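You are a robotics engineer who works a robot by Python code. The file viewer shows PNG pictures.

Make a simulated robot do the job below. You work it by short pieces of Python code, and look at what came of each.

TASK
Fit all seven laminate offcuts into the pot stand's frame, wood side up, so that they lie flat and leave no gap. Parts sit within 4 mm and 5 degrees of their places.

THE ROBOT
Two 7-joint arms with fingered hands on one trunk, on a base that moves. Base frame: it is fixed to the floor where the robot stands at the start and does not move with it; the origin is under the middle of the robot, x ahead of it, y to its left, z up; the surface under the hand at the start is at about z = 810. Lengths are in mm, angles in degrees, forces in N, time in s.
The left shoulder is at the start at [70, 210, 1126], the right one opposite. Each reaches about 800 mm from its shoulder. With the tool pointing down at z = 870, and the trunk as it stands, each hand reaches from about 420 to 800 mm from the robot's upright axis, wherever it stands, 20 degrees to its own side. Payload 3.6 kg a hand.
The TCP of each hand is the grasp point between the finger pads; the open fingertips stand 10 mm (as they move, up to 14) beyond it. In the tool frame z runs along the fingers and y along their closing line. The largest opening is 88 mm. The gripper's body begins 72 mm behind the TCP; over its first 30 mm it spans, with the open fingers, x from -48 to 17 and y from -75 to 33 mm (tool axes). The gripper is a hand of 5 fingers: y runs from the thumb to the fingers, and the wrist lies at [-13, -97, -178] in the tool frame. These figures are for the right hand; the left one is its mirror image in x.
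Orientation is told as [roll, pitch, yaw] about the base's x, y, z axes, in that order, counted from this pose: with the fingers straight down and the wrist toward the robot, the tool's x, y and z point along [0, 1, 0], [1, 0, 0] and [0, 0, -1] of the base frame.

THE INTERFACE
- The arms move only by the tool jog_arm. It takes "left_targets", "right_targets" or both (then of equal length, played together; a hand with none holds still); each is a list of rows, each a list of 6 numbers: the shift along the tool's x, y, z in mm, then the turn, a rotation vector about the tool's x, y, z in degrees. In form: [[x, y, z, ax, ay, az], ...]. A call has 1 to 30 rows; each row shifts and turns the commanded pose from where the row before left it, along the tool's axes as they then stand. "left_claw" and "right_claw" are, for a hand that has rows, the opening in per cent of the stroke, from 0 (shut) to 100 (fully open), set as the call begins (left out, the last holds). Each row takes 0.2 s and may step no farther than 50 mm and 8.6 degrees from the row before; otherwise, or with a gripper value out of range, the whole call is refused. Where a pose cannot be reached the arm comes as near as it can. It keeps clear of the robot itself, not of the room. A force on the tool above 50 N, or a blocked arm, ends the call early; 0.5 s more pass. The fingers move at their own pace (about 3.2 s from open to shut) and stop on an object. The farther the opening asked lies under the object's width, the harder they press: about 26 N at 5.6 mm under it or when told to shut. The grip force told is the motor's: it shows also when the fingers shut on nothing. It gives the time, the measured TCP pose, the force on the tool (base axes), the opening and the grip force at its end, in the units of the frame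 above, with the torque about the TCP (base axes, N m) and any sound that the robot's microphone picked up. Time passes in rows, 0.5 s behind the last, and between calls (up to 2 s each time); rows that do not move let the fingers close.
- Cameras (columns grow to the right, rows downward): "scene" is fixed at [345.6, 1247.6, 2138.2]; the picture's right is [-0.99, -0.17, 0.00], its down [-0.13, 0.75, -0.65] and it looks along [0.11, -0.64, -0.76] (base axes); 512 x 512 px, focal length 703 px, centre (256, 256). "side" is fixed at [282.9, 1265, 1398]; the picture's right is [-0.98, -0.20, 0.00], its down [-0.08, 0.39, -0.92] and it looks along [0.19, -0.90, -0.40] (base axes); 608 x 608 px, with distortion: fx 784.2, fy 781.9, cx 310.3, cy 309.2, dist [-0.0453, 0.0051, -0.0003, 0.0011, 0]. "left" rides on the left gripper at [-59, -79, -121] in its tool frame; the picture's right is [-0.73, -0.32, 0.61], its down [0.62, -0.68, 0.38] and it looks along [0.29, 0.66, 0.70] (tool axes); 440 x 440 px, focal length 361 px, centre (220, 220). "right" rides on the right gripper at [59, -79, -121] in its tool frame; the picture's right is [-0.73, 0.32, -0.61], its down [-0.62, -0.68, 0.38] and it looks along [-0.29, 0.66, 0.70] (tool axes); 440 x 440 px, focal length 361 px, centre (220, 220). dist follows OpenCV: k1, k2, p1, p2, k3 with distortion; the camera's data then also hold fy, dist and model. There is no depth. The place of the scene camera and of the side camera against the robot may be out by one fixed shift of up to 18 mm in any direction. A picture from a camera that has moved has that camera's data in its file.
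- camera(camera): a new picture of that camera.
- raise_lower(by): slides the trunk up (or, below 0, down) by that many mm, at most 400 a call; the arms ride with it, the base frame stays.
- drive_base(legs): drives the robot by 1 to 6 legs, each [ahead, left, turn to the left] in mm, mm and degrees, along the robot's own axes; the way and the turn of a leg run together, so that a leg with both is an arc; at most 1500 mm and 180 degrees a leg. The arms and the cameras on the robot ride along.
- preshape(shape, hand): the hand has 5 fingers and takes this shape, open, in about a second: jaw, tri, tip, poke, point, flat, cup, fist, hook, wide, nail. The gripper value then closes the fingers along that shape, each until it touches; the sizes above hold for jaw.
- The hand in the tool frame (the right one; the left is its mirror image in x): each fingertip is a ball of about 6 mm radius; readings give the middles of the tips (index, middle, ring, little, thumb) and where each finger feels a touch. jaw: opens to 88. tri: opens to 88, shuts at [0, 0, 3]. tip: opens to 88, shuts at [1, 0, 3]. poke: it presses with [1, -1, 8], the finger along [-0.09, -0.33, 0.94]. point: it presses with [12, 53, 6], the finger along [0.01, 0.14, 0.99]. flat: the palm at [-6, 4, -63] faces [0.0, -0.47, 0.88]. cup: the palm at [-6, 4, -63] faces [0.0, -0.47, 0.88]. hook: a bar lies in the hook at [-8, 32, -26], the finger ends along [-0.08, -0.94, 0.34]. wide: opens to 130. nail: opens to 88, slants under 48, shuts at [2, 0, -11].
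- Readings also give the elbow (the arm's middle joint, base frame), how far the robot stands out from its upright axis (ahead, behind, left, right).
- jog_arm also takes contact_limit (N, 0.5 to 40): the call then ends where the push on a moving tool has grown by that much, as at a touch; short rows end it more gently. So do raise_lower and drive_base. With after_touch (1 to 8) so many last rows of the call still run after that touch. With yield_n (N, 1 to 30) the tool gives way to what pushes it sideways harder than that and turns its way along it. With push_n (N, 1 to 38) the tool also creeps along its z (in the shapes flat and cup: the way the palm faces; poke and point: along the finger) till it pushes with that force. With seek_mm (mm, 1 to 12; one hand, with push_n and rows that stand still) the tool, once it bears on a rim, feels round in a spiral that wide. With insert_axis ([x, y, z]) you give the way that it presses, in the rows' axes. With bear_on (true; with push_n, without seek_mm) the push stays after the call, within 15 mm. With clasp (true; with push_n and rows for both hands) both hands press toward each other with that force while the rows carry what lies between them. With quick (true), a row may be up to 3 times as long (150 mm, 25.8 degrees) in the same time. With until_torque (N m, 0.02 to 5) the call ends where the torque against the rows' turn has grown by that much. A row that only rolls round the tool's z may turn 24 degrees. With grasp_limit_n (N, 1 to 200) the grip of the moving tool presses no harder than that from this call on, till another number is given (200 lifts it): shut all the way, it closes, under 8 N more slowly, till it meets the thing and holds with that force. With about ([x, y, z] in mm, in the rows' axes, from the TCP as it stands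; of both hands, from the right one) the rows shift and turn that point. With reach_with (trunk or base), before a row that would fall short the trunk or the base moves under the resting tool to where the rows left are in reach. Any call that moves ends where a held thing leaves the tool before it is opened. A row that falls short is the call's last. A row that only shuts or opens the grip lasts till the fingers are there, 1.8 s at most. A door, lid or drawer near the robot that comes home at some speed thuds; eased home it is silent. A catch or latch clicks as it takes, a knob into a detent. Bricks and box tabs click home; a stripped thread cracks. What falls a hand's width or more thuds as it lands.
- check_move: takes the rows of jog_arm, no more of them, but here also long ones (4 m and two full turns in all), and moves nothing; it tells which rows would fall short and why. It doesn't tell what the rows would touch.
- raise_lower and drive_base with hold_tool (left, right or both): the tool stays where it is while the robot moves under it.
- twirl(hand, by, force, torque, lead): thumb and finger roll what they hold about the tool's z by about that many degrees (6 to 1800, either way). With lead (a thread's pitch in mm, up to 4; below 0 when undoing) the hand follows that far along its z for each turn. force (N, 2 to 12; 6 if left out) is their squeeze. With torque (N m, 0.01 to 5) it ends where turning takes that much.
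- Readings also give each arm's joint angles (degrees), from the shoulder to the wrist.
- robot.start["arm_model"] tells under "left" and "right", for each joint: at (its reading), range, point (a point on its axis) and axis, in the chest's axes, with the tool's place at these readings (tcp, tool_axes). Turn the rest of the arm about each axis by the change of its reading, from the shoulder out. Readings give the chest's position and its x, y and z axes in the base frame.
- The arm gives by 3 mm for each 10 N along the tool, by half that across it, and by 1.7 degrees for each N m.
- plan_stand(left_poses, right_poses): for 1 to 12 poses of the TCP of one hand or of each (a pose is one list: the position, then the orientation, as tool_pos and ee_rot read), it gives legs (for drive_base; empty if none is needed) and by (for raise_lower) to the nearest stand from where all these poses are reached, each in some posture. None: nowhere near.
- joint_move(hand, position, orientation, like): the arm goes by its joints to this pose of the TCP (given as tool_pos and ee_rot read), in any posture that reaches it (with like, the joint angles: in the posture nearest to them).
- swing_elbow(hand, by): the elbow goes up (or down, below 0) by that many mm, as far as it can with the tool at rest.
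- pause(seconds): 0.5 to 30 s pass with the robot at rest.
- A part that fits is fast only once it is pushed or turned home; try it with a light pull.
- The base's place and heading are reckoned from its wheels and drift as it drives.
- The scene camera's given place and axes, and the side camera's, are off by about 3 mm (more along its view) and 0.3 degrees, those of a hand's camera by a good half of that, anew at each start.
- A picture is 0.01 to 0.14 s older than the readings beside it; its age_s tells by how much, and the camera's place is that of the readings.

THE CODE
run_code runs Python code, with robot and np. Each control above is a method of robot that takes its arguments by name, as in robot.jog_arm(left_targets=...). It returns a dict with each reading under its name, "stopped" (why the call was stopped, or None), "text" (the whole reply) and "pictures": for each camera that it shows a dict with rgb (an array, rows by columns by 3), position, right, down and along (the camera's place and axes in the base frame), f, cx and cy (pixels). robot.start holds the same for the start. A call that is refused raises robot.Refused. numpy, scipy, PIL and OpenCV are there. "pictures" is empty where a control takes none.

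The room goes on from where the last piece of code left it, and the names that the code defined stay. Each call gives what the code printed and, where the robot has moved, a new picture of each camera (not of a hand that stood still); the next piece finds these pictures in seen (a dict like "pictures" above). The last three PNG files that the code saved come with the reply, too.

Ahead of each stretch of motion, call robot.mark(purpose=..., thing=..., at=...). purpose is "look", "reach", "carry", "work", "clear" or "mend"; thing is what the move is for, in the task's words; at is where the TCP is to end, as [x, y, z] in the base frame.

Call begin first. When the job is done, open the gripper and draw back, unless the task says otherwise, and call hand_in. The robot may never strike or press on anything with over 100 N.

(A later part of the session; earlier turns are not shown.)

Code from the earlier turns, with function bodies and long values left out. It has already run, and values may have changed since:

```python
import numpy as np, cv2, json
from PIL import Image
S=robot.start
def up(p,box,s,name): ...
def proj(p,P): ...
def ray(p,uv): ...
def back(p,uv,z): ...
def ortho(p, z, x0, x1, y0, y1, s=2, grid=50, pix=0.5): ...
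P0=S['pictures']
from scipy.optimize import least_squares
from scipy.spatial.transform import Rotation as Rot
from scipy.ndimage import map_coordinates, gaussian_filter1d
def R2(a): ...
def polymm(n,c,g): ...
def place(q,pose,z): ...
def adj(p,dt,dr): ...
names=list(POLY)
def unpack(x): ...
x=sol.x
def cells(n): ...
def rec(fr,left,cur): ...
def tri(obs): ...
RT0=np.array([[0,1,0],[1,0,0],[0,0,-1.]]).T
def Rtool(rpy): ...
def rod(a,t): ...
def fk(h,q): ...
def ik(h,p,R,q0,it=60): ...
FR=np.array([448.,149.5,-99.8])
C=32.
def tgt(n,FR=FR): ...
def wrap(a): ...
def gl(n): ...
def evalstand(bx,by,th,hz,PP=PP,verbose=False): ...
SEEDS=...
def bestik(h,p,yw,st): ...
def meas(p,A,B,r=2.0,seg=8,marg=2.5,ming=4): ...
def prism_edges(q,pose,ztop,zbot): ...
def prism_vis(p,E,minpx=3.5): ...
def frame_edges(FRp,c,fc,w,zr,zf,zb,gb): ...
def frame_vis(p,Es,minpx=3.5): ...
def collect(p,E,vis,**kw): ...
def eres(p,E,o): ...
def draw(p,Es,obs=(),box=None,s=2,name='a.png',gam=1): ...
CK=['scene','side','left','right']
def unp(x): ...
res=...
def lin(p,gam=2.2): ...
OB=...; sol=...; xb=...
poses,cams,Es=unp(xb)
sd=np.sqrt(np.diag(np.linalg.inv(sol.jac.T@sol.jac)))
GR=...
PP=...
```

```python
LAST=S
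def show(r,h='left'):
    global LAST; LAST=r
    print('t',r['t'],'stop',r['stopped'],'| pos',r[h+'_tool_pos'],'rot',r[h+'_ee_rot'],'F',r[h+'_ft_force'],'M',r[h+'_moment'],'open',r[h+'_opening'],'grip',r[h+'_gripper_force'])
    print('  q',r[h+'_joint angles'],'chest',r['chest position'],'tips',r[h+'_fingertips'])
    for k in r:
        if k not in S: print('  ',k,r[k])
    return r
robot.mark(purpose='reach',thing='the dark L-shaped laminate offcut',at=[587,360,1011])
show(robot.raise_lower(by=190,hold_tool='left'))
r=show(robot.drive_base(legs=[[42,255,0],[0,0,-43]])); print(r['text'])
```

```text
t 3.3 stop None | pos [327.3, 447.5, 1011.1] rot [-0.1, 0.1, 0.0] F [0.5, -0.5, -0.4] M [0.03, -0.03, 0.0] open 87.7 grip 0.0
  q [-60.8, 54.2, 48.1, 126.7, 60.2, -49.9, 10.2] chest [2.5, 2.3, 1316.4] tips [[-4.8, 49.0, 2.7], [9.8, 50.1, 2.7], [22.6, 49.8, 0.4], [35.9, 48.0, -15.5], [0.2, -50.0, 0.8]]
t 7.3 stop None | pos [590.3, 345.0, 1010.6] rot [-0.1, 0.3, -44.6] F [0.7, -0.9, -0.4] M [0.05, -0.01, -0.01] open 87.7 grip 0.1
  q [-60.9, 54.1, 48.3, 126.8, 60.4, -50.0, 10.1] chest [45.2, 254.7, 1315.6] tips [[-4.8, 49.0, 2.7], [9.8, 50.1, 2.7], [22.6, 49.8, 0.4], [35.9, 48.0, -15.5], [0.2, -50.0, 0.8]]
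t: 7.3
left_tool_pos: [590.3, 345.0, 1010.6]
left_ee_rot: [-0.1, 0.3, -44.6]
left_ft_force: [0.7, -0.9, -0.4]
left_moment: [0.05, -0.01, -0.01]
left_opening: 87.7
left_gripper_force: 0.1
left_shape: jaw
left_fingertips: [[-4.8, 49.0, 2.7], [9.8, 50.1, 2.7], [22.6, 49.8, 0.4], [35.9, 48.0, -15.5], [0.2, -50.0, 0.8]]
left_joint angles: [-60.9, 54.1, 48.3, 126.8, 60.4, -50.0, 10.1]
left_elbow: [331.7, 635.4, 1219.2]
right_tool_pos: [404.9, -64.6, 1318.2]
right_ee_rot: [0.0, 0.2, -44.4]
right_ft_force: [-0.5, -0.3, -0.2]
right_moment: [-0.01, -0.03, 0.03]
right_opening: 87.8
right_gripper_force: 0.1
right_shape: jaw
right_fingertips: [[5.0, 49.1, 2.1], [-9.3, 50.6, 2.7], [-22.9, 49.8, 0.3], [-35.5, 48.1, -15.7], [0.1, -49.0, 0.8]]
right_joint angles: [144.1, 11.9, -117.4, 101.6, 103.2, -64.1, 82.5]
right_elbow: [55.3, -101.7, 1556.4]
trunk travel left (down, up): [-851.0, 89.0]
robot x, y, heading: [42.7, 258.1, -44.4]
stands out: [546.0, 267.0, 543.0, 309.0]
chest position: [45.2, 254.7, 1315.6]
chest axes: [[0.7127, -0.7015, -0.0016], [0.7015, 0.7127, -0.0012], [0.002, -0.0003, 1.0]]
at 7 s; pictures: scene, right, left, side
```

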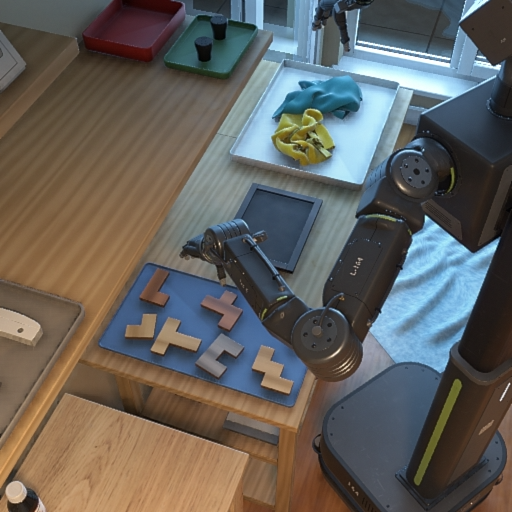

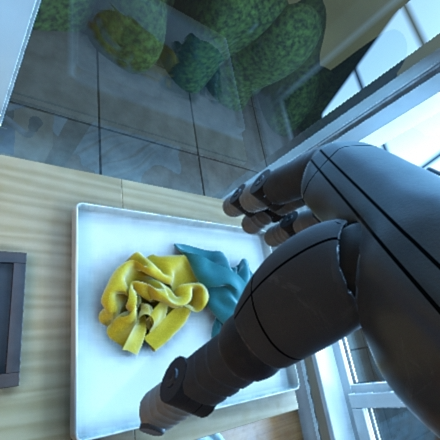

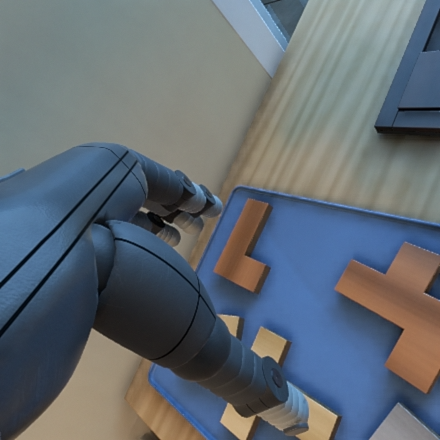

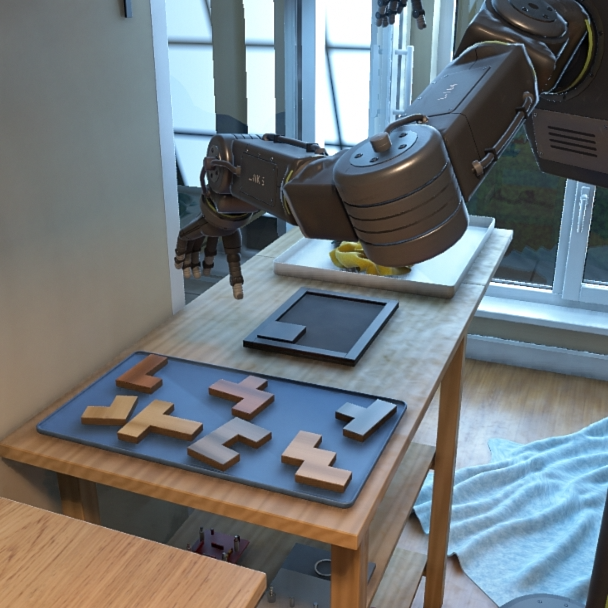

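```python
G=.5; TH=12.; ZT=824.5
FP=dict(fc=1.0,w=17.2,zr=823.6,zf=816.5,zb=828.5,gb=.5)
def Ep(n,pose,z): return prism_edges(polymm(n,C,G),np.asarray(pose),z,z-TH)
def Ef(FRp,dz=0): return frame_edges(np.asarray(FRp),C,FP['fc'],FP['w'],FP['zr']+dz,FP['zf']+dz,FP['zb']+dz,FP['gb'])
def mv(pose,d,ctr=np.array([600,300.])): return np.r_[R2(d[2])@(pose[:2]-ctr)+ctr+d[:2],pose[2]+d[2]]
def rob(e,s=.3): e=e/s; return np.sign(e)*np.sqrt(np.log1p(e*e))
p=lin(dict(seen['left'])); VIEWS=[(p,dict(LAST))]
def sceneE(d):
    Es={n:Ep(n,mv(poses[n],d),ZT+d[3]) for n in names}; Es['fo'],Es['fi'],Es['fb']=Ef(mv(FR,d),d[3]); return Es
d=np.zeros(4)
for r_ in (8,5,2,1.5):
    Es=sceneE(d); fv=dict(zip(['fo','fi','fb'],frame_vis(p,[Es['fo'],Es['fi'],Es['fb']],2.8)))
    OB=[(n,collect(p,Es[n],fv[n] if n in fv else prism_vis(p,Es[n]),r=r_,ming=1.5)) for n in Es]; OB=[a for a in OB if a[1]]
    sol=least_squares(lambda d:(lambda Es:rob(np.concatenate([eres(p,Es[n],o) for n,o in OB]),r_/5))(sceneE(d)),d); d=sol.x; print(d,np.median(abs(sol.fun)))
draw(p,sceneE(d).values(),[o for n,o in OB],None,2.2,'a.png')
def cur(r=None):
    r=r or LAST; return np.array(r['left_tool_pos'],float),Rtool(r['left_ee_rot'])
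def rows_from(ps,Rs):
    out=[]
    for i in range(1,len(ps)):
        out.append([float(v) for v in np.r_[Rs[i-1].T@(ps[i]-ps[i-1]),np.degrees(Rot.from_matrix(Rs[i-1].T@Rs[i]).as_rotvec())]])
    return out
def path(p1,R1,lift=0,drop=0,vmax=40,wmax=7.5,nmin=2,start=None):
    p0,R0=start or cur(); p1=np.asarray(p1,float)
    if np.isscalar(R1): R1=Rtool([0,0,R1])
    rv=Rot.from_matrix(R1@R0.T).as_rotvec(); u=np.linspace(0,1,400)
    if lift or drop:
        c0,c1=p0+[0,0,lift],p1+[0,0,drop]; U=u[:,None]
        P=(1-U)**3*p0+3*U*(1-U)**2*c0+3*U*U*(1-U)*c1+U**3*p1; a=3*u*u-2*u**3
    else: P=p0+u[:,None]*(p1-p0); a=u
    ds=np.maximum(np.linalg.norm(np.diff(P,axis=0),axis=1)/vmax,np.diff(a)*np.degrees(np.linalg.norm(rv))/wmax)+1e-9
    s=np.r_[0,np.cumsum(ds)]
    for N in range(nmin,31):
        w=np.minimum(1,np.minimum(np.arange(N)+1,N-np.arange(N))/2.6)
        if s[-1]*w.max()/w.sum()<=1: break
    uu=np.interp(np.r_[0,np.cumsum(w)]/w.sum()*s[-1],s,u)
    ps=np.stack([np.interp(uu,u,P[:,i]) for i in range(3)],1)
    return rows_from(ps,[Rot.from_rotvec(rv*np.interp(v,u,a)).as_matrix()@R0 for v in uu])
l,a=gl('L4'); ps_=mv(poses['L4'],d); pg=place(l,ps_,865); print(pg,wrap(ps_[2]+a))
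rows=path(pg,wrap(ps_[2]+a),drop=40); print(len(rows),robot.check_move(left_targets=rows)['text'])
```

```text
[ 0.98 -1.41 -0.31 -0.82] 0.12005198547010923
[ 1.   -1.52 -0.31 -1.  ] 0.2022297853419605
[ 1.   -1.56 -0.32 -1.05] 0.3815203863598844
[ 1.02 -1.58 -0.31 -1.08] 0.4778771562148322
[722.87 304.48 865.  ] -102.07962154095799
10 every row is in reach
left fingertips at the last pose, as now bent (base frame): [[707.0, 257.0, 865.0], [721.0, 253.0, 865.0], [734.0, 250.0, 868.0], [747.0, 250.0, 884.0], [733.0, 353.0, 866.0]]
at 7 s; pictures: scene, side, a.png
```

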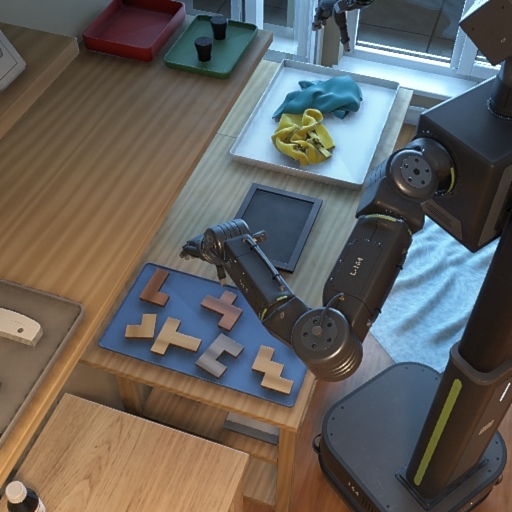

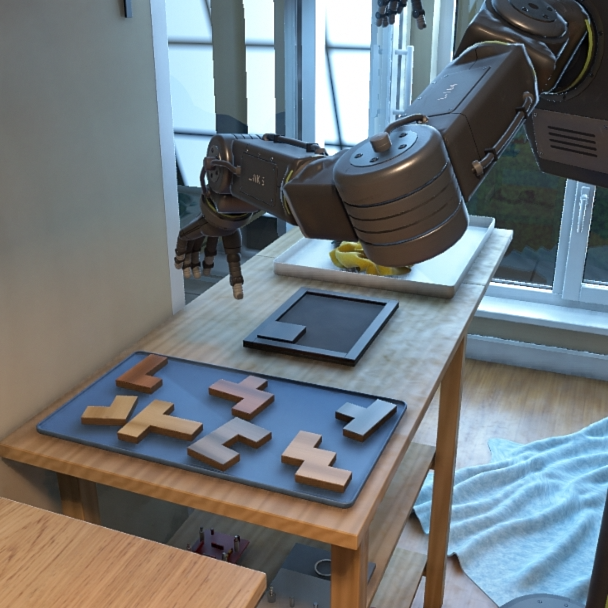

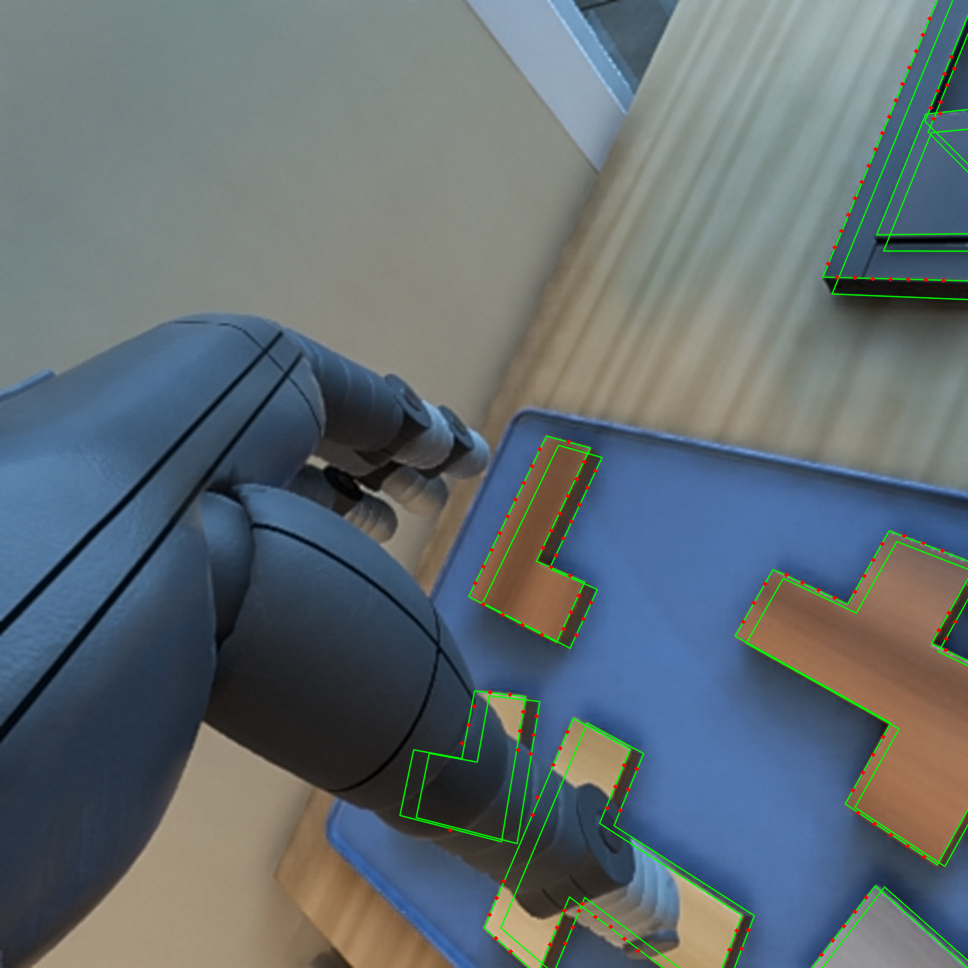

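```python
PO={n:mv(poses[n],d) for n in names}; FR[:]=mv(FR,d); D0=d.copy()
def jog(rows,claw=None,**kw):
    if claw is not None: kw['left_claw']=float(claw)
    r=show(robot.jog_arm(left_targets=rows,**kw)); return r
robot.mark(purpose='reach',thing='the dark L-shaped laminate offcut',at=[float(v) for v in pg])
show(robot.preshape(shape='tri',hand='left'))
r=jog(path(pg,wrap(ps_[2]+a),drop=40),claw=52)
print(r['pictures'].keys())
```

```text
t 8.2 stop None | pos [590.4, 345.2, 1010.7] rot [-0.1, 0.2, -44.6] F [-0.5, 0.2, -0.5] M [-0.01, 0.02, 0.0] open 86.3 grip 0.1
  q [-60.9, 54.1, 48.3, 126.8, 60.3, -50.0, 10.1] chest [45.4, 255.2, 1315.6] tips [[-6.7, 49.0, 2.2], [6.8, 50.0, 3.8], [21.1, -6.0, -43.3], [31.1, -7.7, -46.2], [0.2, -50.0, 0.8]]
t 11.7 stop None | pos [723.4, 303.5, 868.0] rot [0.3, -0.1, -101.9] F [-0.6, -0.4, -0.2] M [-0.03, 0.03, -0.01] open 45.6 grip 0.1
  q [24.6, 52.3, -19.1, 42.6, 97.7, -73.0, -97.5] chest [47.4, 254.7, 1315.1] tips [[-6.8, 28.9, 2.8], [7.5, 28.7, 2.8], [20.8, -6.2, -46.0], [30.8, -6.5, -51.4], [-0.3, -29.1, 3.3]]
   left joints allow a turn about the tool's z of [10.0, -50.0]
dict_keys([])
at 12 s; pictures: scene, left, side
```

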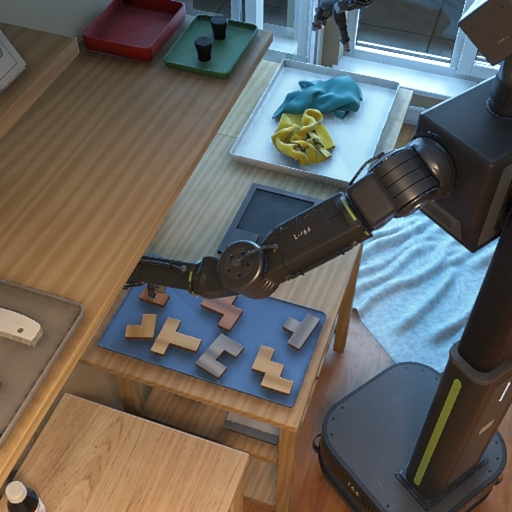

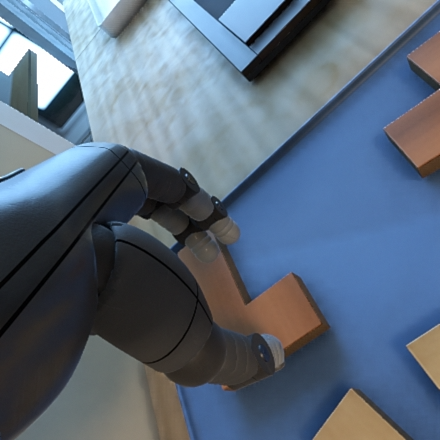

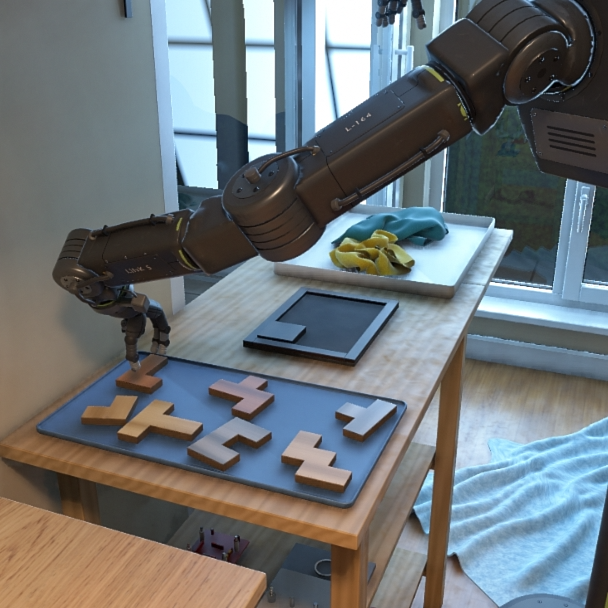

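```python
def handmask(p,r):
    m=np.zeros((440,440),'u1'); t,R=cur(r); tp=proj(p,t+np.array(r['left_fingertips'])@R.T).round().astype(int)
    cv2.fillPoly(m,[np.array([(0,166),(80,138),(130,141),(154,170),(152,205),(140,222),(182,252),(208,298),(218,325),(240,388),(175,392),(95,345),(62,412),(22,440),(0,440)])],1)
    T=lambda v:(int(v[0]),int(v[1]))
    cv2.line(m,(195,352),T(tp[4]+[-22,2]),1,66); cv2.circle(m,T(tp[4]),23,1,-1)
    for k in (0,1):
        mid=tp[k]+[-30,-32]; cv2.line(m,(135,172),T(mid),1,46); cv2.line(m,T(mid),T(tp[k]),1,38)
    return m
def view(pic=None):
    p=lin(dict(pic or robot.camera(camera='left')['pictures']['left'])); p['mask']=handmask(p,LAST); p['t'],p['R']=cur(); p['rd']={k:v for k,v in LAST.items() if k!='pictures'}; return p
CAL=np.zeros(6)
def cal(p,c=None,e=np.zeros(6)):
    c=CAL if c is None else c; return adj(p,p['R']@c[:3]+e[:3],p['R']@c[3:]+e[3:])
def hidden(p,P,occ):
    h=np.zeros(len(P),bool)
    for E in occ:
        n=len(E)//2; T=E[:n,0]; Bm=E[n:,0]
        for f in (0.02,.25,.5,.75,.98):
            Q=T*(1-f)+Bm*f; z=Q[:,2].mean(); s=(z-P[:,2])/(p['position'][2]-P[:,2]); X=P+s[:,None]*(p['position']-P); ct=Q[:,:2].astype('f4')
            for i in np.where((z-P[:,2]>.8)&~h)[0]:
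                if cv2.pointPolygonTest(ct,(float(X[i,0]),float(X[i,1])),True)>(-1.0 if z-P[i,2]>14 else 0): h[i]=True
    return h
def coll(p,E,vis,occ=(),**kw):
    kw.setdefault('ming',1.2)
    o=collect(p,E,vis,**kw)
    if not o: return None
    P=E[o[0],0]+o[1][:,None]*(E[o[0],1]-E[o[0],0]); k=~hidden(p,P,occ)
    if 'mask' in p: k&=p['mask'][o[2][:,1].astype(int),o[2][:,0].astype(int)]==0
    return [a[k] for a in o] if k.any() else None
v0,r0=VIEWS[0]; v0['mask']=handmask(v0,r0); v0['t'],v0['R']=cur(r0)
v1=view(seen['left']); VW=[v0,v1]
for v in VW: v['on']=list(names); print(v['R'].T@(v['position']-v['t']),v['R'].T@v['along']*100)
def bundle(VW,rs=(5,2.5,1.5)):
    nv=len(VW); x0=np.r_[np.concatenate([PO[n] for n in names]),FR,DZ,CAL,np.zeros(6*nv)]; x=x0.copy()
    def un(x):
        Es={n:Ep(n,x[3*i:3*i+3],ZT+x[24]) for i,n in enumerate(names)}; Es['fo'],Es['fi'],Es['fb']=Ef(x[21:24],x[24])
        return Es,[cal(v,x[25:31],x[31+6*i:37+6*i]) for i,v in enumerate(VW)]
    for r_ in rs:
        Es,cm=un(x); OB=[]
        for i,p in enumerate(cm):
            fv=dict(zip(['fo','fi','fb'],frame_vis(p,[Es['fo'],Es['fi'],Es['fb']],2.8))); occ=[Es[n] for n in p['on']]+[Es['fb']]+p.get('occ',[])
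            for n in p['on']+p.get('fr',['fo']):
                o=coll(p,Es[n],fv[n] if n in fv else prism_vis(p,Es[n]),occ,r=r_,seg=12)
                if o: OB.append((i,n,o))
        def f(x):
            Es,cm=un(x)
            return np.r_[rob(np.concatenate([eres(cm[i],Es[n],o) for i,n,o in OB]),r_/5),(x[:25]-x0[:25])/2,x[25:28]/1.6,x[28:31]/.16,x[31:]/np.tile([.3]*3+[.08]*3,nv)]
        sol=least_squares(f,x,max_nfev=20); x=sol.x
    Es,cm=un(x); sd=np.sqrt(np.diag(np.linalg.inv(sol.jac.T@sol.jac)))
    print('dz',x[24],'cal',x[25:31],'sd',sd[24:31],'med',np.median(np.abs(np.concatenate([eres(cm[i],Es[n],o) for i,n,o in OB]))))
    print('view err',x[31:].reshape(-1,6)[-3:])
    return x,Es,cm,OB
DZ=D0[3]
x,Es,cm,OB=bundle(VW)
print({n:(x[3*i:3*i+3],x[3*i:3*i+3]-PO[n]) for i,n in enumerate(names)},x[21:24])
tips=v1['t']+np.array(LAST['left_fingertips'])@v1['R'].T
draw(cm[-1],list(Es.values())+[[(t,t+[0,0,-6]) for t in tips]],[o for i,n,o in OB if i==1],None,2.4,'a.png',.7)
```

```text
[ -57.72  -79.17 -120.99] [28.79 65.98 69.42]
[ -59.54  -79.7  -120.55] [28.73 65.69 69.71]
dz -0.5514610266480314 cal [ 0.63  0.1   0.38  0.08  0.07 -0.05] sd [1.27 0.65 0.56 1.26 0.08 0.08 0.13] med 0.09523232830590075
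view err [[-0.14 -0.04  0.09 -0.03  0.01  0.01]
 [ 0.13 -0.11 -0.1   0.02 -0.05  0.  ]]
{'V3': (array([715.39, 414.38, -82.22]), array([1.46, 1.58, 0.05])), 'L4': (array([ 712.87,  323.99, -101.73]), array([-0.83,  1.18,  0.35])), 'T5': (array([ 617.1 ,  464.59, -100.04]), array([-0.3 ,  0.59,  0.08])), 'F5': (array([ 549.92,  366.16, -108.43]), array([ 0.13,  1.07, -0.17])), 'U5': (array([ 550.04,  490.41, -115.45]), array([-0.11,  0.05, -0.06])), 'W5': (array([ 395.69,  504.15, -100.19]), array([0., 0., 0.])), 'T4': (array([ 388.71,  389.25, -112.69]), array([0., 0., 0.]))} [ 447.11  150.67 -100.21]
at 12 s; pictures: a.png
```

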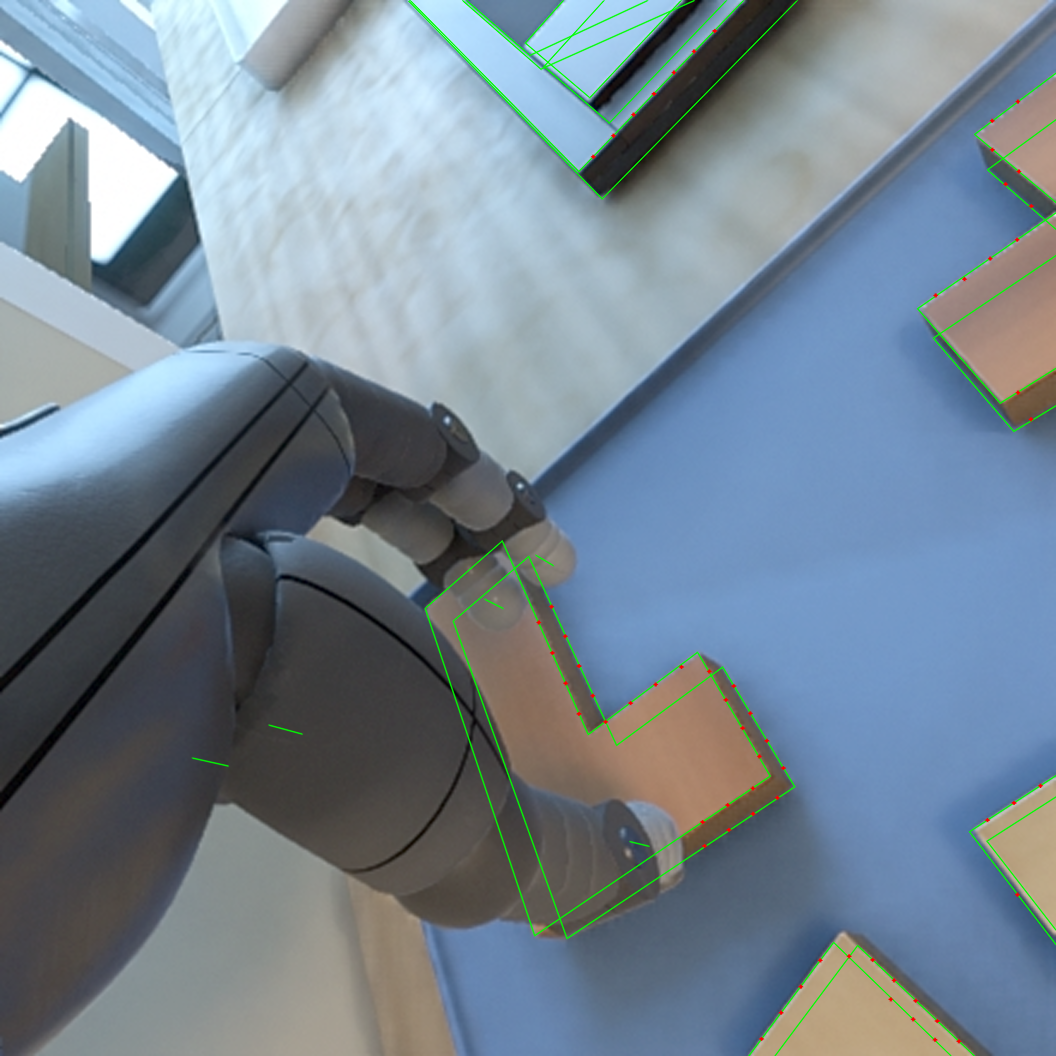

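```python
def take(x):
    global DZ,CAL
    for i,n in enumerate(names): PO[n]=x[3*i:3*i+3].copy()
    FR[:]=x[21:24]; DZ=x[24]; CAL=x[25:31].copy()
take(x)
rc=robot.camera(camera='left'); print({k:v for k,v in rc.items() if k not in('pictures','text') and 'right' not in k}); print(rc['pictures']['left']['position'],v1['position'])
GR['L4']=((1.56,.5),0)
def grasp_pose(n,z):
    l,a=gl(n); return place(l,PO[n],z),wrap(PO[n][2]+a)
pg,yw=grasp_pose('L4',824.3); print(pg,yw)
robot.mark(purpose='reach',thing='the dark L-shaped laminate offcut',at=[float(v) for v in pg])
r=jog(path(pg,yw,vmax=10),contact_limit=5)
```

```text
{'stopped': None, 'taken': ''}
[681.  394.1 988.1] [681.  394.1 988.1]
[723.4  305.46 824.3 ] -101.72595264223791
t 14.3 stop None | pos [722.8, 305.8, 823.7] rot [-0.3, 0.0, -102.0] F [-0.2, 0.4, -0.5] M [-0.02, 0.01, -0.03] open 45.6 grip 0.0
  q [42.9, 41.9, -25.2, 6.9, 94.8, -74.1, -118.2] chest [47.5, 254.6, 1315.6] tips [[-6.8, 28.9, 2.8], [7.5, 28.7, 2.8], [20.8, -6.2, -46.0], [30.8, -6.5, -51.4], [0.0, -30.0, 3.2]]
   left joints allow a turn about the tool's z of [0.0, 0.0]
at 14 s; pictures: scene, left, side
```

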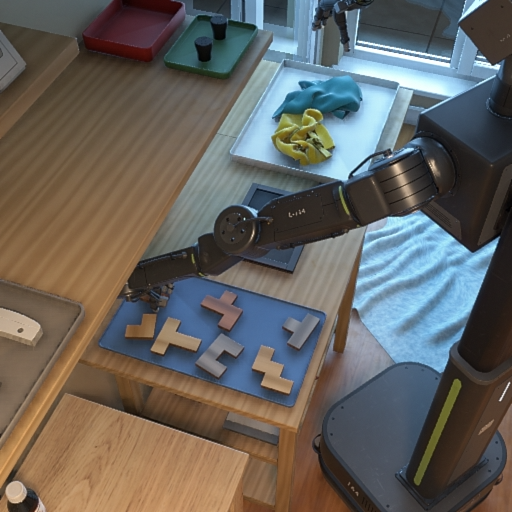

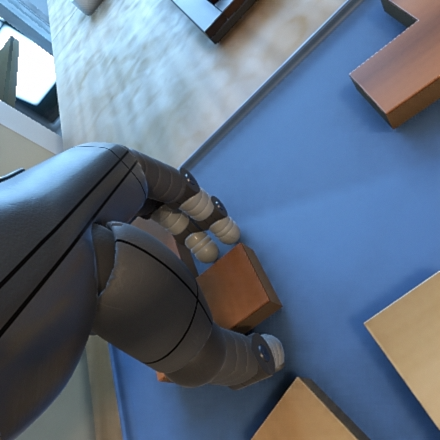

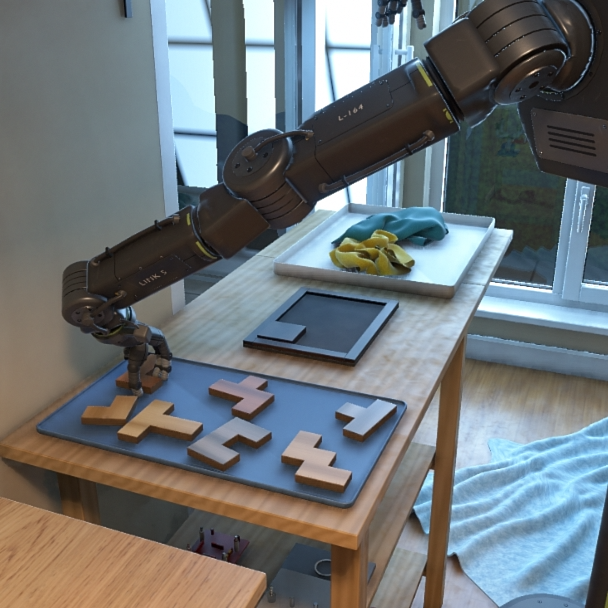

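```python
v=view(seen['left']); v['on']=list(names); VW.append(v); print(v['R'].T@(v['position']-v['t']),v['R'].T@v['along']*100)
x,Es,cm,OB=bundle(VW); take(x)
def tipsin(n,pose,z):
    t,R=cur(); tp=t+np.array(LAST['left_fingertips'])[[0,1,4]]@R.T
    return np.c_[(tp[:,:2]-pose[:2])@R2(pose[2]),tp[:,2]-z]
print(PO['L4'],tipsin('L4',PO['L4'],ZT+DZ))
tips=v['t']+np.array(LAST['left_fingertips'])@v['R'].T
draw(cm[-1],list(Es.values())+[[(t,t+[0,0,-6]) for t in tips]],[o for i,n,o in OB if i==2],(100,150,400,440),3.5,'a.png',.6)
```

```text
[ -60.01  -78.78 -121.09] [29.44 65.64 69.47]
dz -0.5476498262609001 cal [ 0.6  -0.98  0.13  0.04  0.06  0.  ] sd [1.27 0.61 0.48 1.26 0.07 0.07 0.13] med 0.09694407009768224
view err [[-0.07 -0.02  0.07 -0.05 -0.03  0.08]
 [ 0.27 -0.49 -0.11  0.01 -0.05 -0.03]
 [-0.19  0.47  0.04  0.05 -0.   -0.05]]
[ 713.07  324.36 -101.77] [[ 45.06   6.38  -3.02]
 [ 44.92  20.68  -3.09]
 [-13.81  13.42  -3.45]]
at 14 s; pictures: a.png
```

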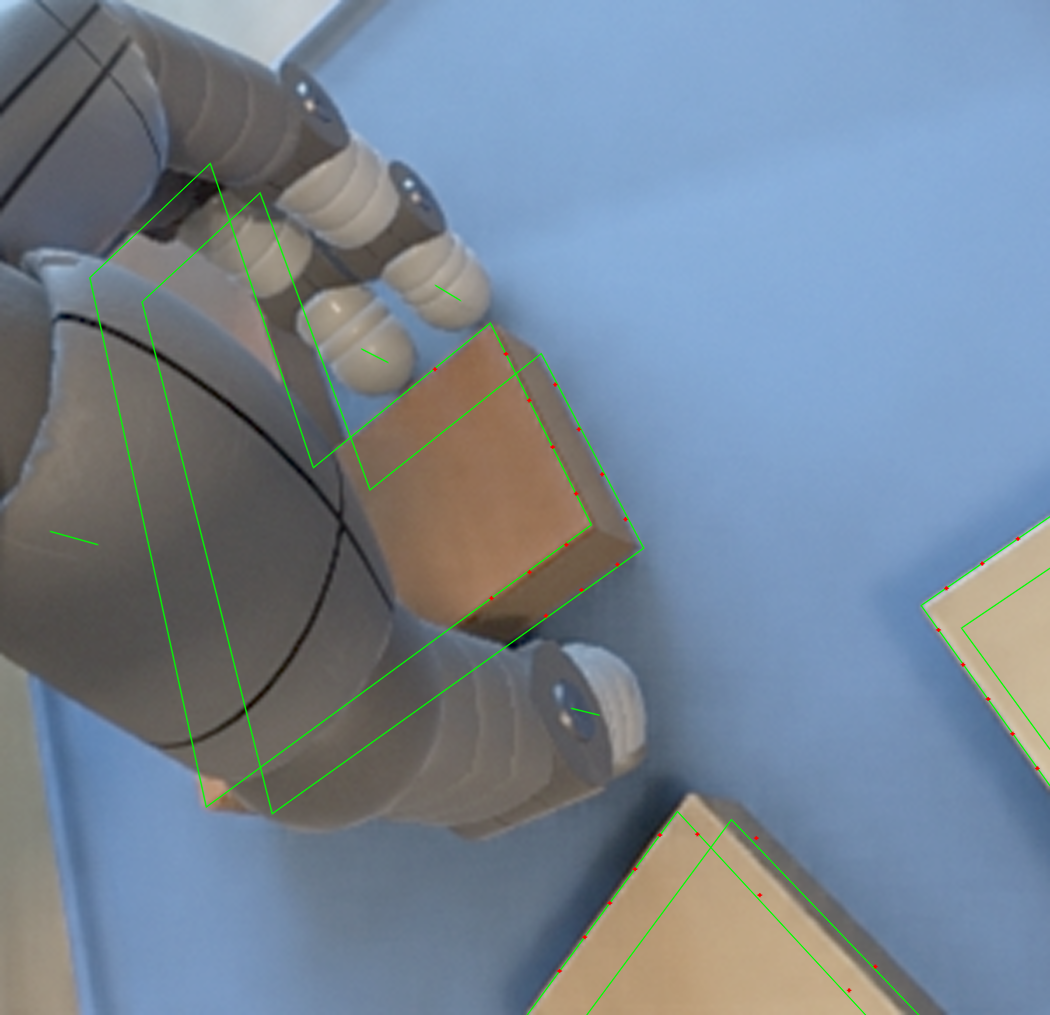

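```python
Z6=[0.]*6
r=jog([Z6]*2,claw=0,grasp_limit_n=14); print(r['text'])
print(tipsin('L4',PO['L4'],ZT+DZ))
v=view(); draw(cal(v),[Ep(n,PO[n],ZT+DZ) for n in names],[],(100,150,400,440),3.5,'a.png',.6)
```

```text
t 16.3 stop None | pos [723.3, 305.3, 823.7] rot [-0.3, 0.1, -102.0] F [0.8, -0.7, -0.7] M [0.03, 0.0, -0.05] open 25.8 grip 14.4
  q [42.4, 42.0, -25.1, 7.9, 94.8, -74.0, -117.6] chest [47.6, 254.3, 1315.6] tips [[-6.9, 17.8, 3.0], [8.9, 18.3, 3.5], [21.1, -5.8, -51.1], [29.6, -6.8, -55.9], [0.0, -20.0, 2.4]]
   left_mean force [-0.12, 0.13, 0.47]
   left_touch [[-6.4, 14.3, 3.3], [8.3, 14.7, 3.8], None, None, [-0.8, -17.0, 3.4]]
   right_mean force [-0.07, 0.22, 0.05]
   left joints allow a turn about the tool's z of [0.0, 0.0]
t: 16.3
left_tool_pos: [723.3, 305.3, 823.7]
left_ee_rot: [-0.3, 0.1, -102.0]
left_ft_force: [0.8, -0.7, -0.7]
left_mean force: [-0.12, 0.13, 0.47]
left_moment: [0.03, 0.0, -0.05]
left_opening: 25.8
left_gripper_force: 14.4
left_shape: tri
left_fingertips: [[-6.9, 17.8, 3.0], [8.9, 18.3, 3.5], [21.1, -5.8, -51.1], [29.6, -6.8, -55.9], [0.0, -20.0, 2.4]]
left_touch: [[-6.4, 14.3, 3.3], [8.3, 14.7, 3.8], -, -, [-0.8, -17.0, 3.4]]
left_joint angles: [42.4, 42.0, -25.1, 7.9, 94.8, -74.0, -117.6]
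left_elbow: [508.6, 370.2, 1158.9]
right_tool_pos: [405.1, -64.5, 1318.2]
right_ee_rot: [0.0, 0.1, -44.6]
right_ft_force: [-0.5, 0.6, -0.3]
right_mean force: [-0.07, 0.22, 0.05]
right_moment: [-0.03, -0.03, -0.04]
right_opening: 87.8
right_gripper_force: 0.0
right_shape: jaw
right_fingertips: [[5.0, 49.1, 2.1], [-9.3, 50.6, 2.7], [-22.9, 49.8, 0.3], [-35.5, 48.1, -15.7], [0.1, -49.0, 0.8]]
right_joint angles: [144.3, 12.0, -117.4, 101.9, 103.1, -64.1, 82.8]
right_elbow: [54.2, -104.9, 1556.8]
left joints allow a turn about the tool's z of: [0.0, 0.0]
trunk travel left (down, up): [-851.0, 89.0]
robot x, y, heading: [42.7, 258.1, -44.4]
stands out: [546.0, 267.0, 659.0, 309.0]
chest position: [47.6, 254.3, 1315.6]
chest axes: [[0.7127, -0.7015, -0.0026], [0.7015, 0.7127, -0.0016], [0.003, -0.0007, 1.0]]
[[34.34  6.92 -3.25]
 [34.9  22.71 -3.83]
 [-3.43 13.97 -2.62]]
at 16 s; pictures: scene, left, side, a.png
```

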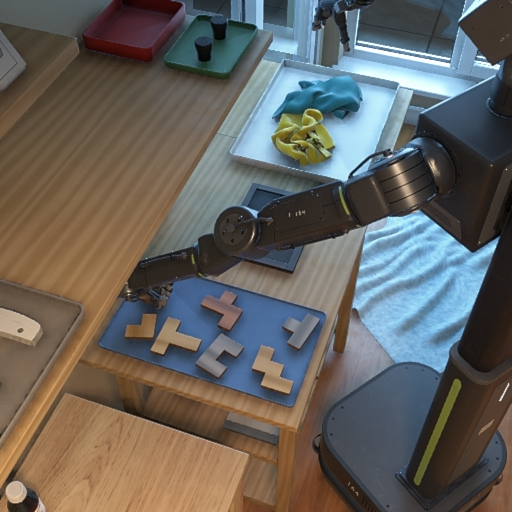

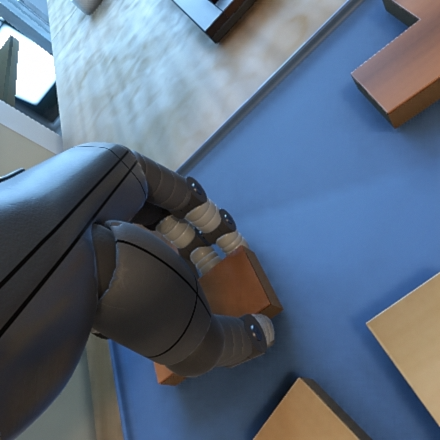

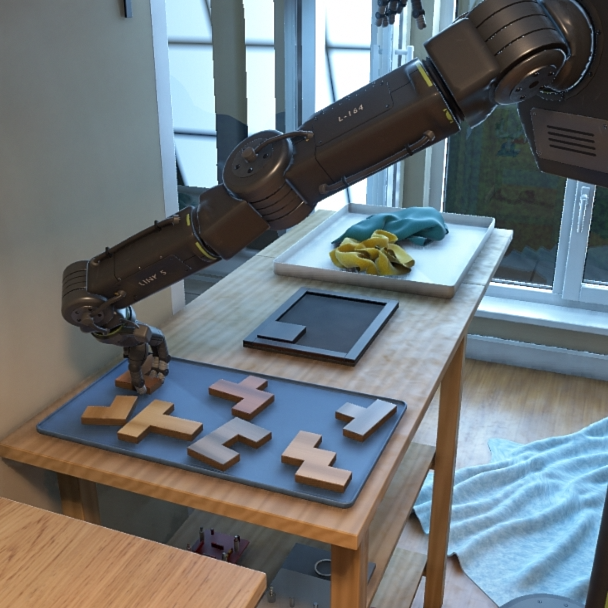

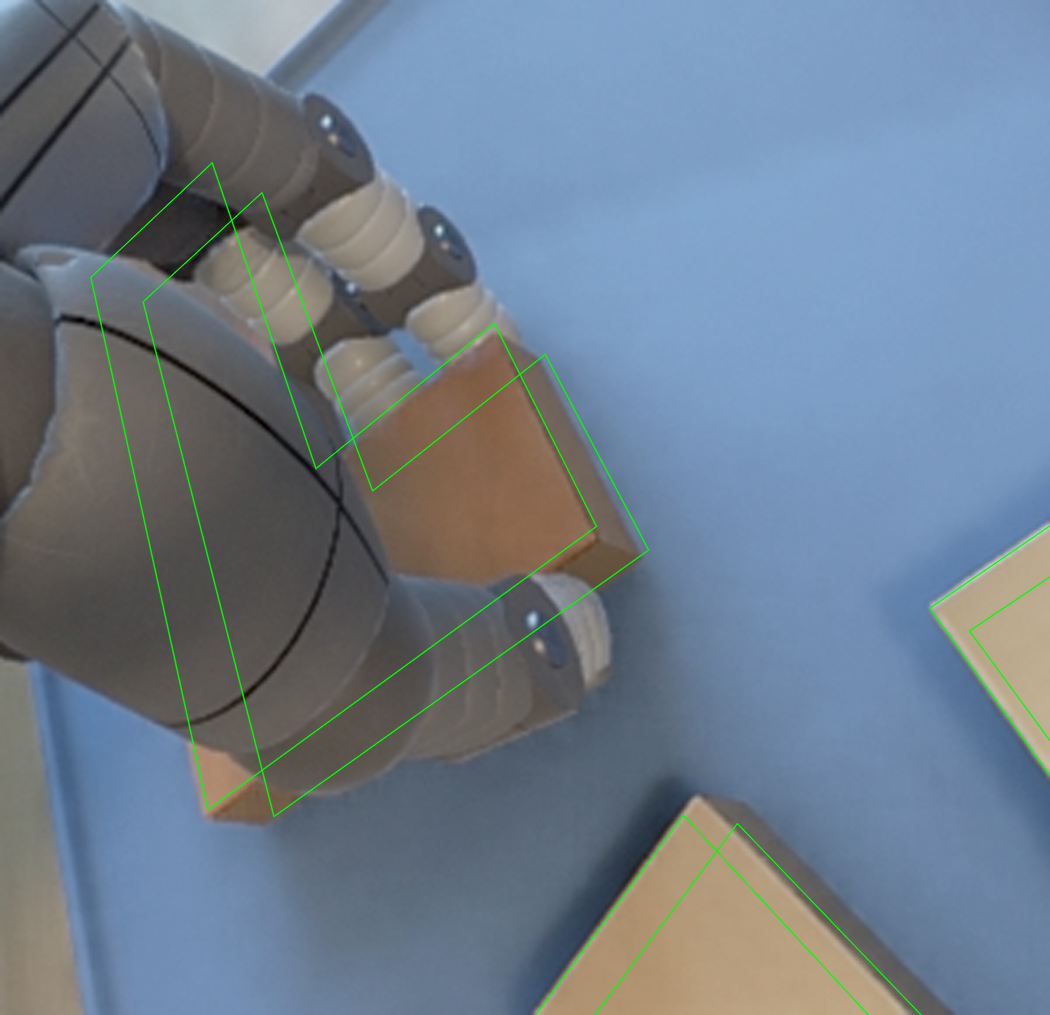

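```python
def thumbmask(p):
    m=np.zeros((440,440),'u1'); tp=proj(p,p['t']+np.array(p['rd']['left_fingertips'])@p['R'].T)[4]
    s=(tp[1]-330)/22.
    a=np.array([(0,166),(80,138),(130,141),(152,170),(150,205),(135,222),(165,236),(190,258),(204,280),(214,311),(250,311),(269,313),(278,333),(275,351),(237,371),(220,373),(190,381),(172,368),(155,362),(110,343),(95,345),(62,412),(22,440),(0,440)],float)
    b=np.array([(0,166),(80,138),(130,141),(152,170),(150,205),(135,222),(163,237),(186,261),(201,287),(216,322),(255,331),(279,333),(288,352),(284,373),(237,393),(215,388),(188,390),(168,381),(150,370),(110,345),(95,345),(62,412),(22,440),(0,440)],float)
    cv2.fillPoly(m,[(a+s*(b-a)).round().astype('i4')],1); return m
def T_of(pose,z): return np.r_[pose[:2],z],Rot.from_euler('z',pose[2],degrees=True).as_matrix()
def inhand0(n,pose,z):
    t,R=cur(); o,Q=T_of(pose,z); return R.T@(o-t),R.T@Q
def Hadj(H,e):
    Rr=Rot.from_rotvec(np.radians(e[3:])).as_matrix(); c=np.array([0,0,3.]); return Rr@(H[0]-c)+c+e[:3],Rr@H[1]
def Eh(n,H,t,R): return (Ep(n,np.zeros(3),0)@H[1].T+H[0])@R.T+t
def fithand(n,H,v,sig=(1.5,1.5,.3,.4,.4,1.5),rs=(4,2,1.5),name=None):
    p=cal(v); p['mask']=thumbmask(v); e=np.zeros(6)
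    for r_ in rs:
        E=Eh(n,Hadj(H,e),v['t'],v['R']); o=coll(p,E,prism_vis(p,E),[E],r=r_,seg=6,ming=.8)
        sol=least_squares(lambda e:np.r_[rob(eres(p,Eh(n,Hadj(H,e),v['t'],v['R']),o),max(.35,r_/5)),e/np.array(sig)],e); e=sol.x
    E=Eh(n,Hadj(H,e),v['t'],v['R'])
    print('inhand d',e,'sd',np.sqrt(np.diag(np.linalg.inv(sol.jac.T@sol.jac))),'n',len(o[0]),'med',np.median(abs(eres(p,E,o))).round(2))
    if name: draw(p,[E],[o],(100,140,440,440),3,name,.6)
    return Hadj(H,e)
print(v['R'].T@(v['position']-v['t']),v['R'].T@v['along']*100, v['R'].T@v['right']*100)
for w in VW: print(w['R'].T@(w['position']-w['t']),w['R'].T@w['along']*100, w['R'].T@w['right']*100)
H=fithand('L4',inhand0('L4',PO['L4'],ZT+DZ),v,name='a.png')
def tool_for(H,pose,ztop):
    o,Q=T_of(pose,ztop); R=Q@H[1].T; return o-R@H[0],R
def rpy(R): return Rot.from_matrix(R@RT0.T).as_euler('xyz',degrees=True)
t1,R1=tool_for(H,tgt('L4'),828+22); print(t1,rpy(R1))
rows=path(t1,R1,lift=90,drop=40); print(len(rows),robot.check_move(left_targets=rows)['text'])
```

```text
[ -60.05  -79.18 -120.75] [29.22 65.77 69.43] [-72.63 -31.98  60.85]
[ -57.72  -79.17 -120.99] [28.79 65.98 69.42] [-72.54 -32.29  60.78]
[ -59.54  -79.7  -120.55] [28.73 65.69 69.71] [-72.72 -32.4   60.51]
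[ -60.01  -78.78 -121.09] [29.44 65.64 69.47] [-72.49 -32.03  60.99]
inhand d [ 0.98 -0.48  0.44 -0.12  0.55 -0.12] sd [0.09 0.13 0.19 0.23 0.14 0.13] n 52 med 0.2
[454.8  97.3 850.2] [ -0.85   0.22 -10.53]
15 every row is in reach
left fingertips at the last pose, as now bent (base frame): [[470.0, 87.0, 847.0], [473.0, 102.0, 846.0], [452.0, 120.0, 900.0], [453.0, 129.0, 905.0], [434.0, 101.0, 848.0]]
at 16 s; pictures: scene, side, a.png
```

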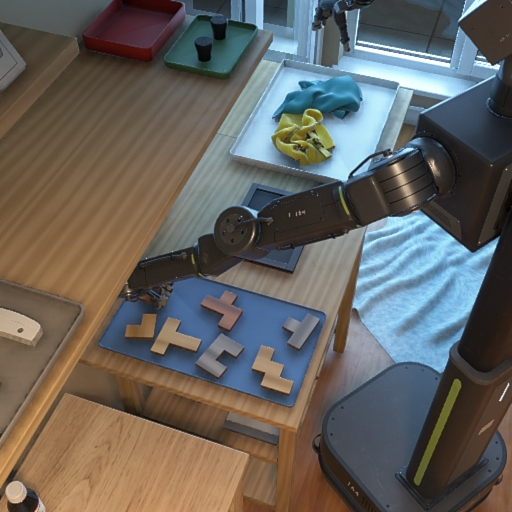

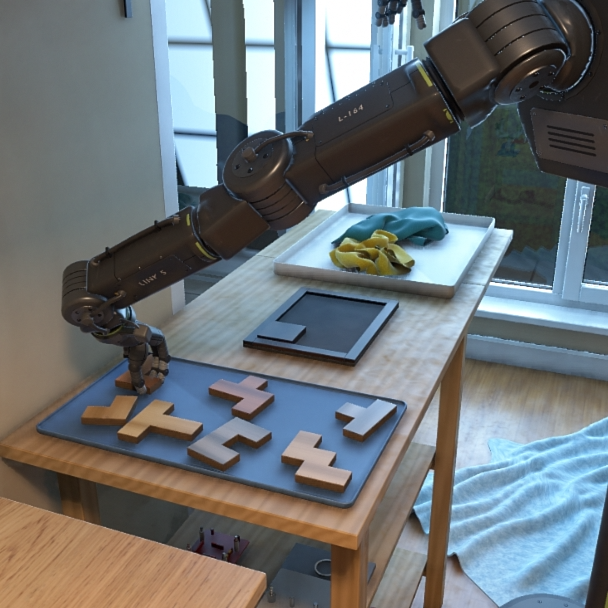

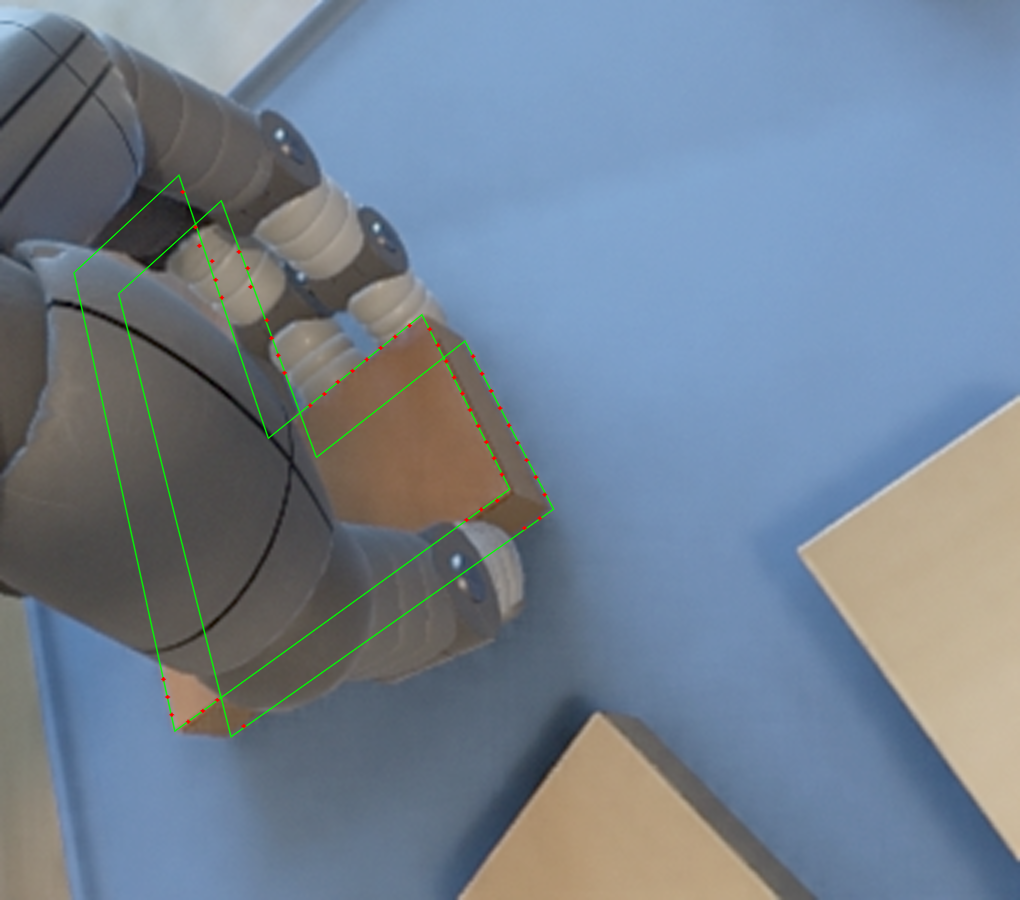

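```python
CP=np.array([-59.2,-79.2,-120.9]); CR=np.array([[-.726,-.3225,.607],[.624,-.681,.383],[.290,.657,.696]]).T
CR=Rot.from_matrix(CR).as_matrix()
def setpose(p,t,R):
    p=dict(p); p['t'],p['R']=t,R; p['position']=t+R@CP; p['right'],p['down'],p['along']=(R@CR).T; return p
def fuse(p):
    t,R=cur(p['rd']); Rc=np.array([p['right'],p['down'],p['along']]).T@CR.T
    Rm=Rot.from_matrix(np.array([R,Rc])).mean().as_matrix()
    return setpose(p,.6*t+.4*(p['position']-Rm@CP),Rm)
def fullmask(p,held=False):
    m=thumbmask(p); tp=proj(p,p['t']+np.array(p['rd']['left_fingertips'])@p['R'].T); T=lambda v:(int(round(v[0])),int(round(v[1])))
    for k in (0,1):
        mid=tp[k]+[-28,-30]; cv2.line(m,(140,175),T(mid),1,44)
        cv2.line(m,T(mid),T(tp[k]+([-14,-15] if held else [0,0])),1,36)
    return m
def view(pic=None,held=False):
    p=lin(dict(pic or robot.camera(camera='left')['pictures']['left'])); p['rd']={k:v for k,v in LAST.items() if k!='pictures'}
    p=fuse(p); p['mask']=fullmask(p,held); return p
VW=[fuse(w) for w in VW]; vg=view(held=True)
def fithand(n,H,v,sig=(1.5,1.5,.3,.4,.4,1.5),rs=(4,2,1.5),name=None):
    p=cal(v); e=np.zeros(6)
    for r_ in rs:
        E=Eh(n,Hadj(H,e),v['t'],v['R']); o=coll(p,E,prism_vis(p,E),[E],r=r_,seg=6,ming=.8)
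        sol=least_squares(lambda e:np.r_[rob(eres(p,Eh(n,Hadj(H,e),v['t'],v['R']),o),max(.35,r_/5)),e/np.array(sig)],e); e=sol.x
    E=Eh(n,Hadj(H,e),v['t'],v['R'])
    print('inhand d',e,'sd',np.sqrt(np.diag(np.linalg.inv(sol.jac.T@sol.jac))),'n',len(o[0]),'med',np.median(abs(eres(p,E,o))).round(2))
    if name: draw(p,[E],[o],(100,140,440,440),3,name,.6)
    return Hadj(H,e)
PO['V3']=mv(poses['V3'],D0)
x,Es,cm,OB=bundle(VW); take(x); print(PO)
o_,Q_=T_of(PO['L4'],ZT+DZ); H=fithand('L4',(vg['R'].T@(o_-vg['t']),vg['R'].T@Q_),vg)
t1,R1=tool_for(H,tgt('L4'),828+25); print(t1,rpy(R1))
robot.mark(purpose='carry',thing='the dark L-shaped laminate offcut',at=[float(t1[0]),float(t1[1]),832.])
r=jog(path(t1,R1,lift=100,drop=40,vmax=32,wmax=6.5))
```

```text
Traceback (most recent call last):
  File "code19", line 19, in <module>
    VW=[fuse(w) for w in VW]; vg=view(held=True)
        ~~~~^^^
  File "code19", line 7, in fuse
    t,R=cur(p['rd']); Rc=np.array([p['right'],p['down'],p['along']]).T@CR.T
            ~^^^^^^
KeyError: 'rd'
at 16 s; pictures: none, as the robot has not moved
```

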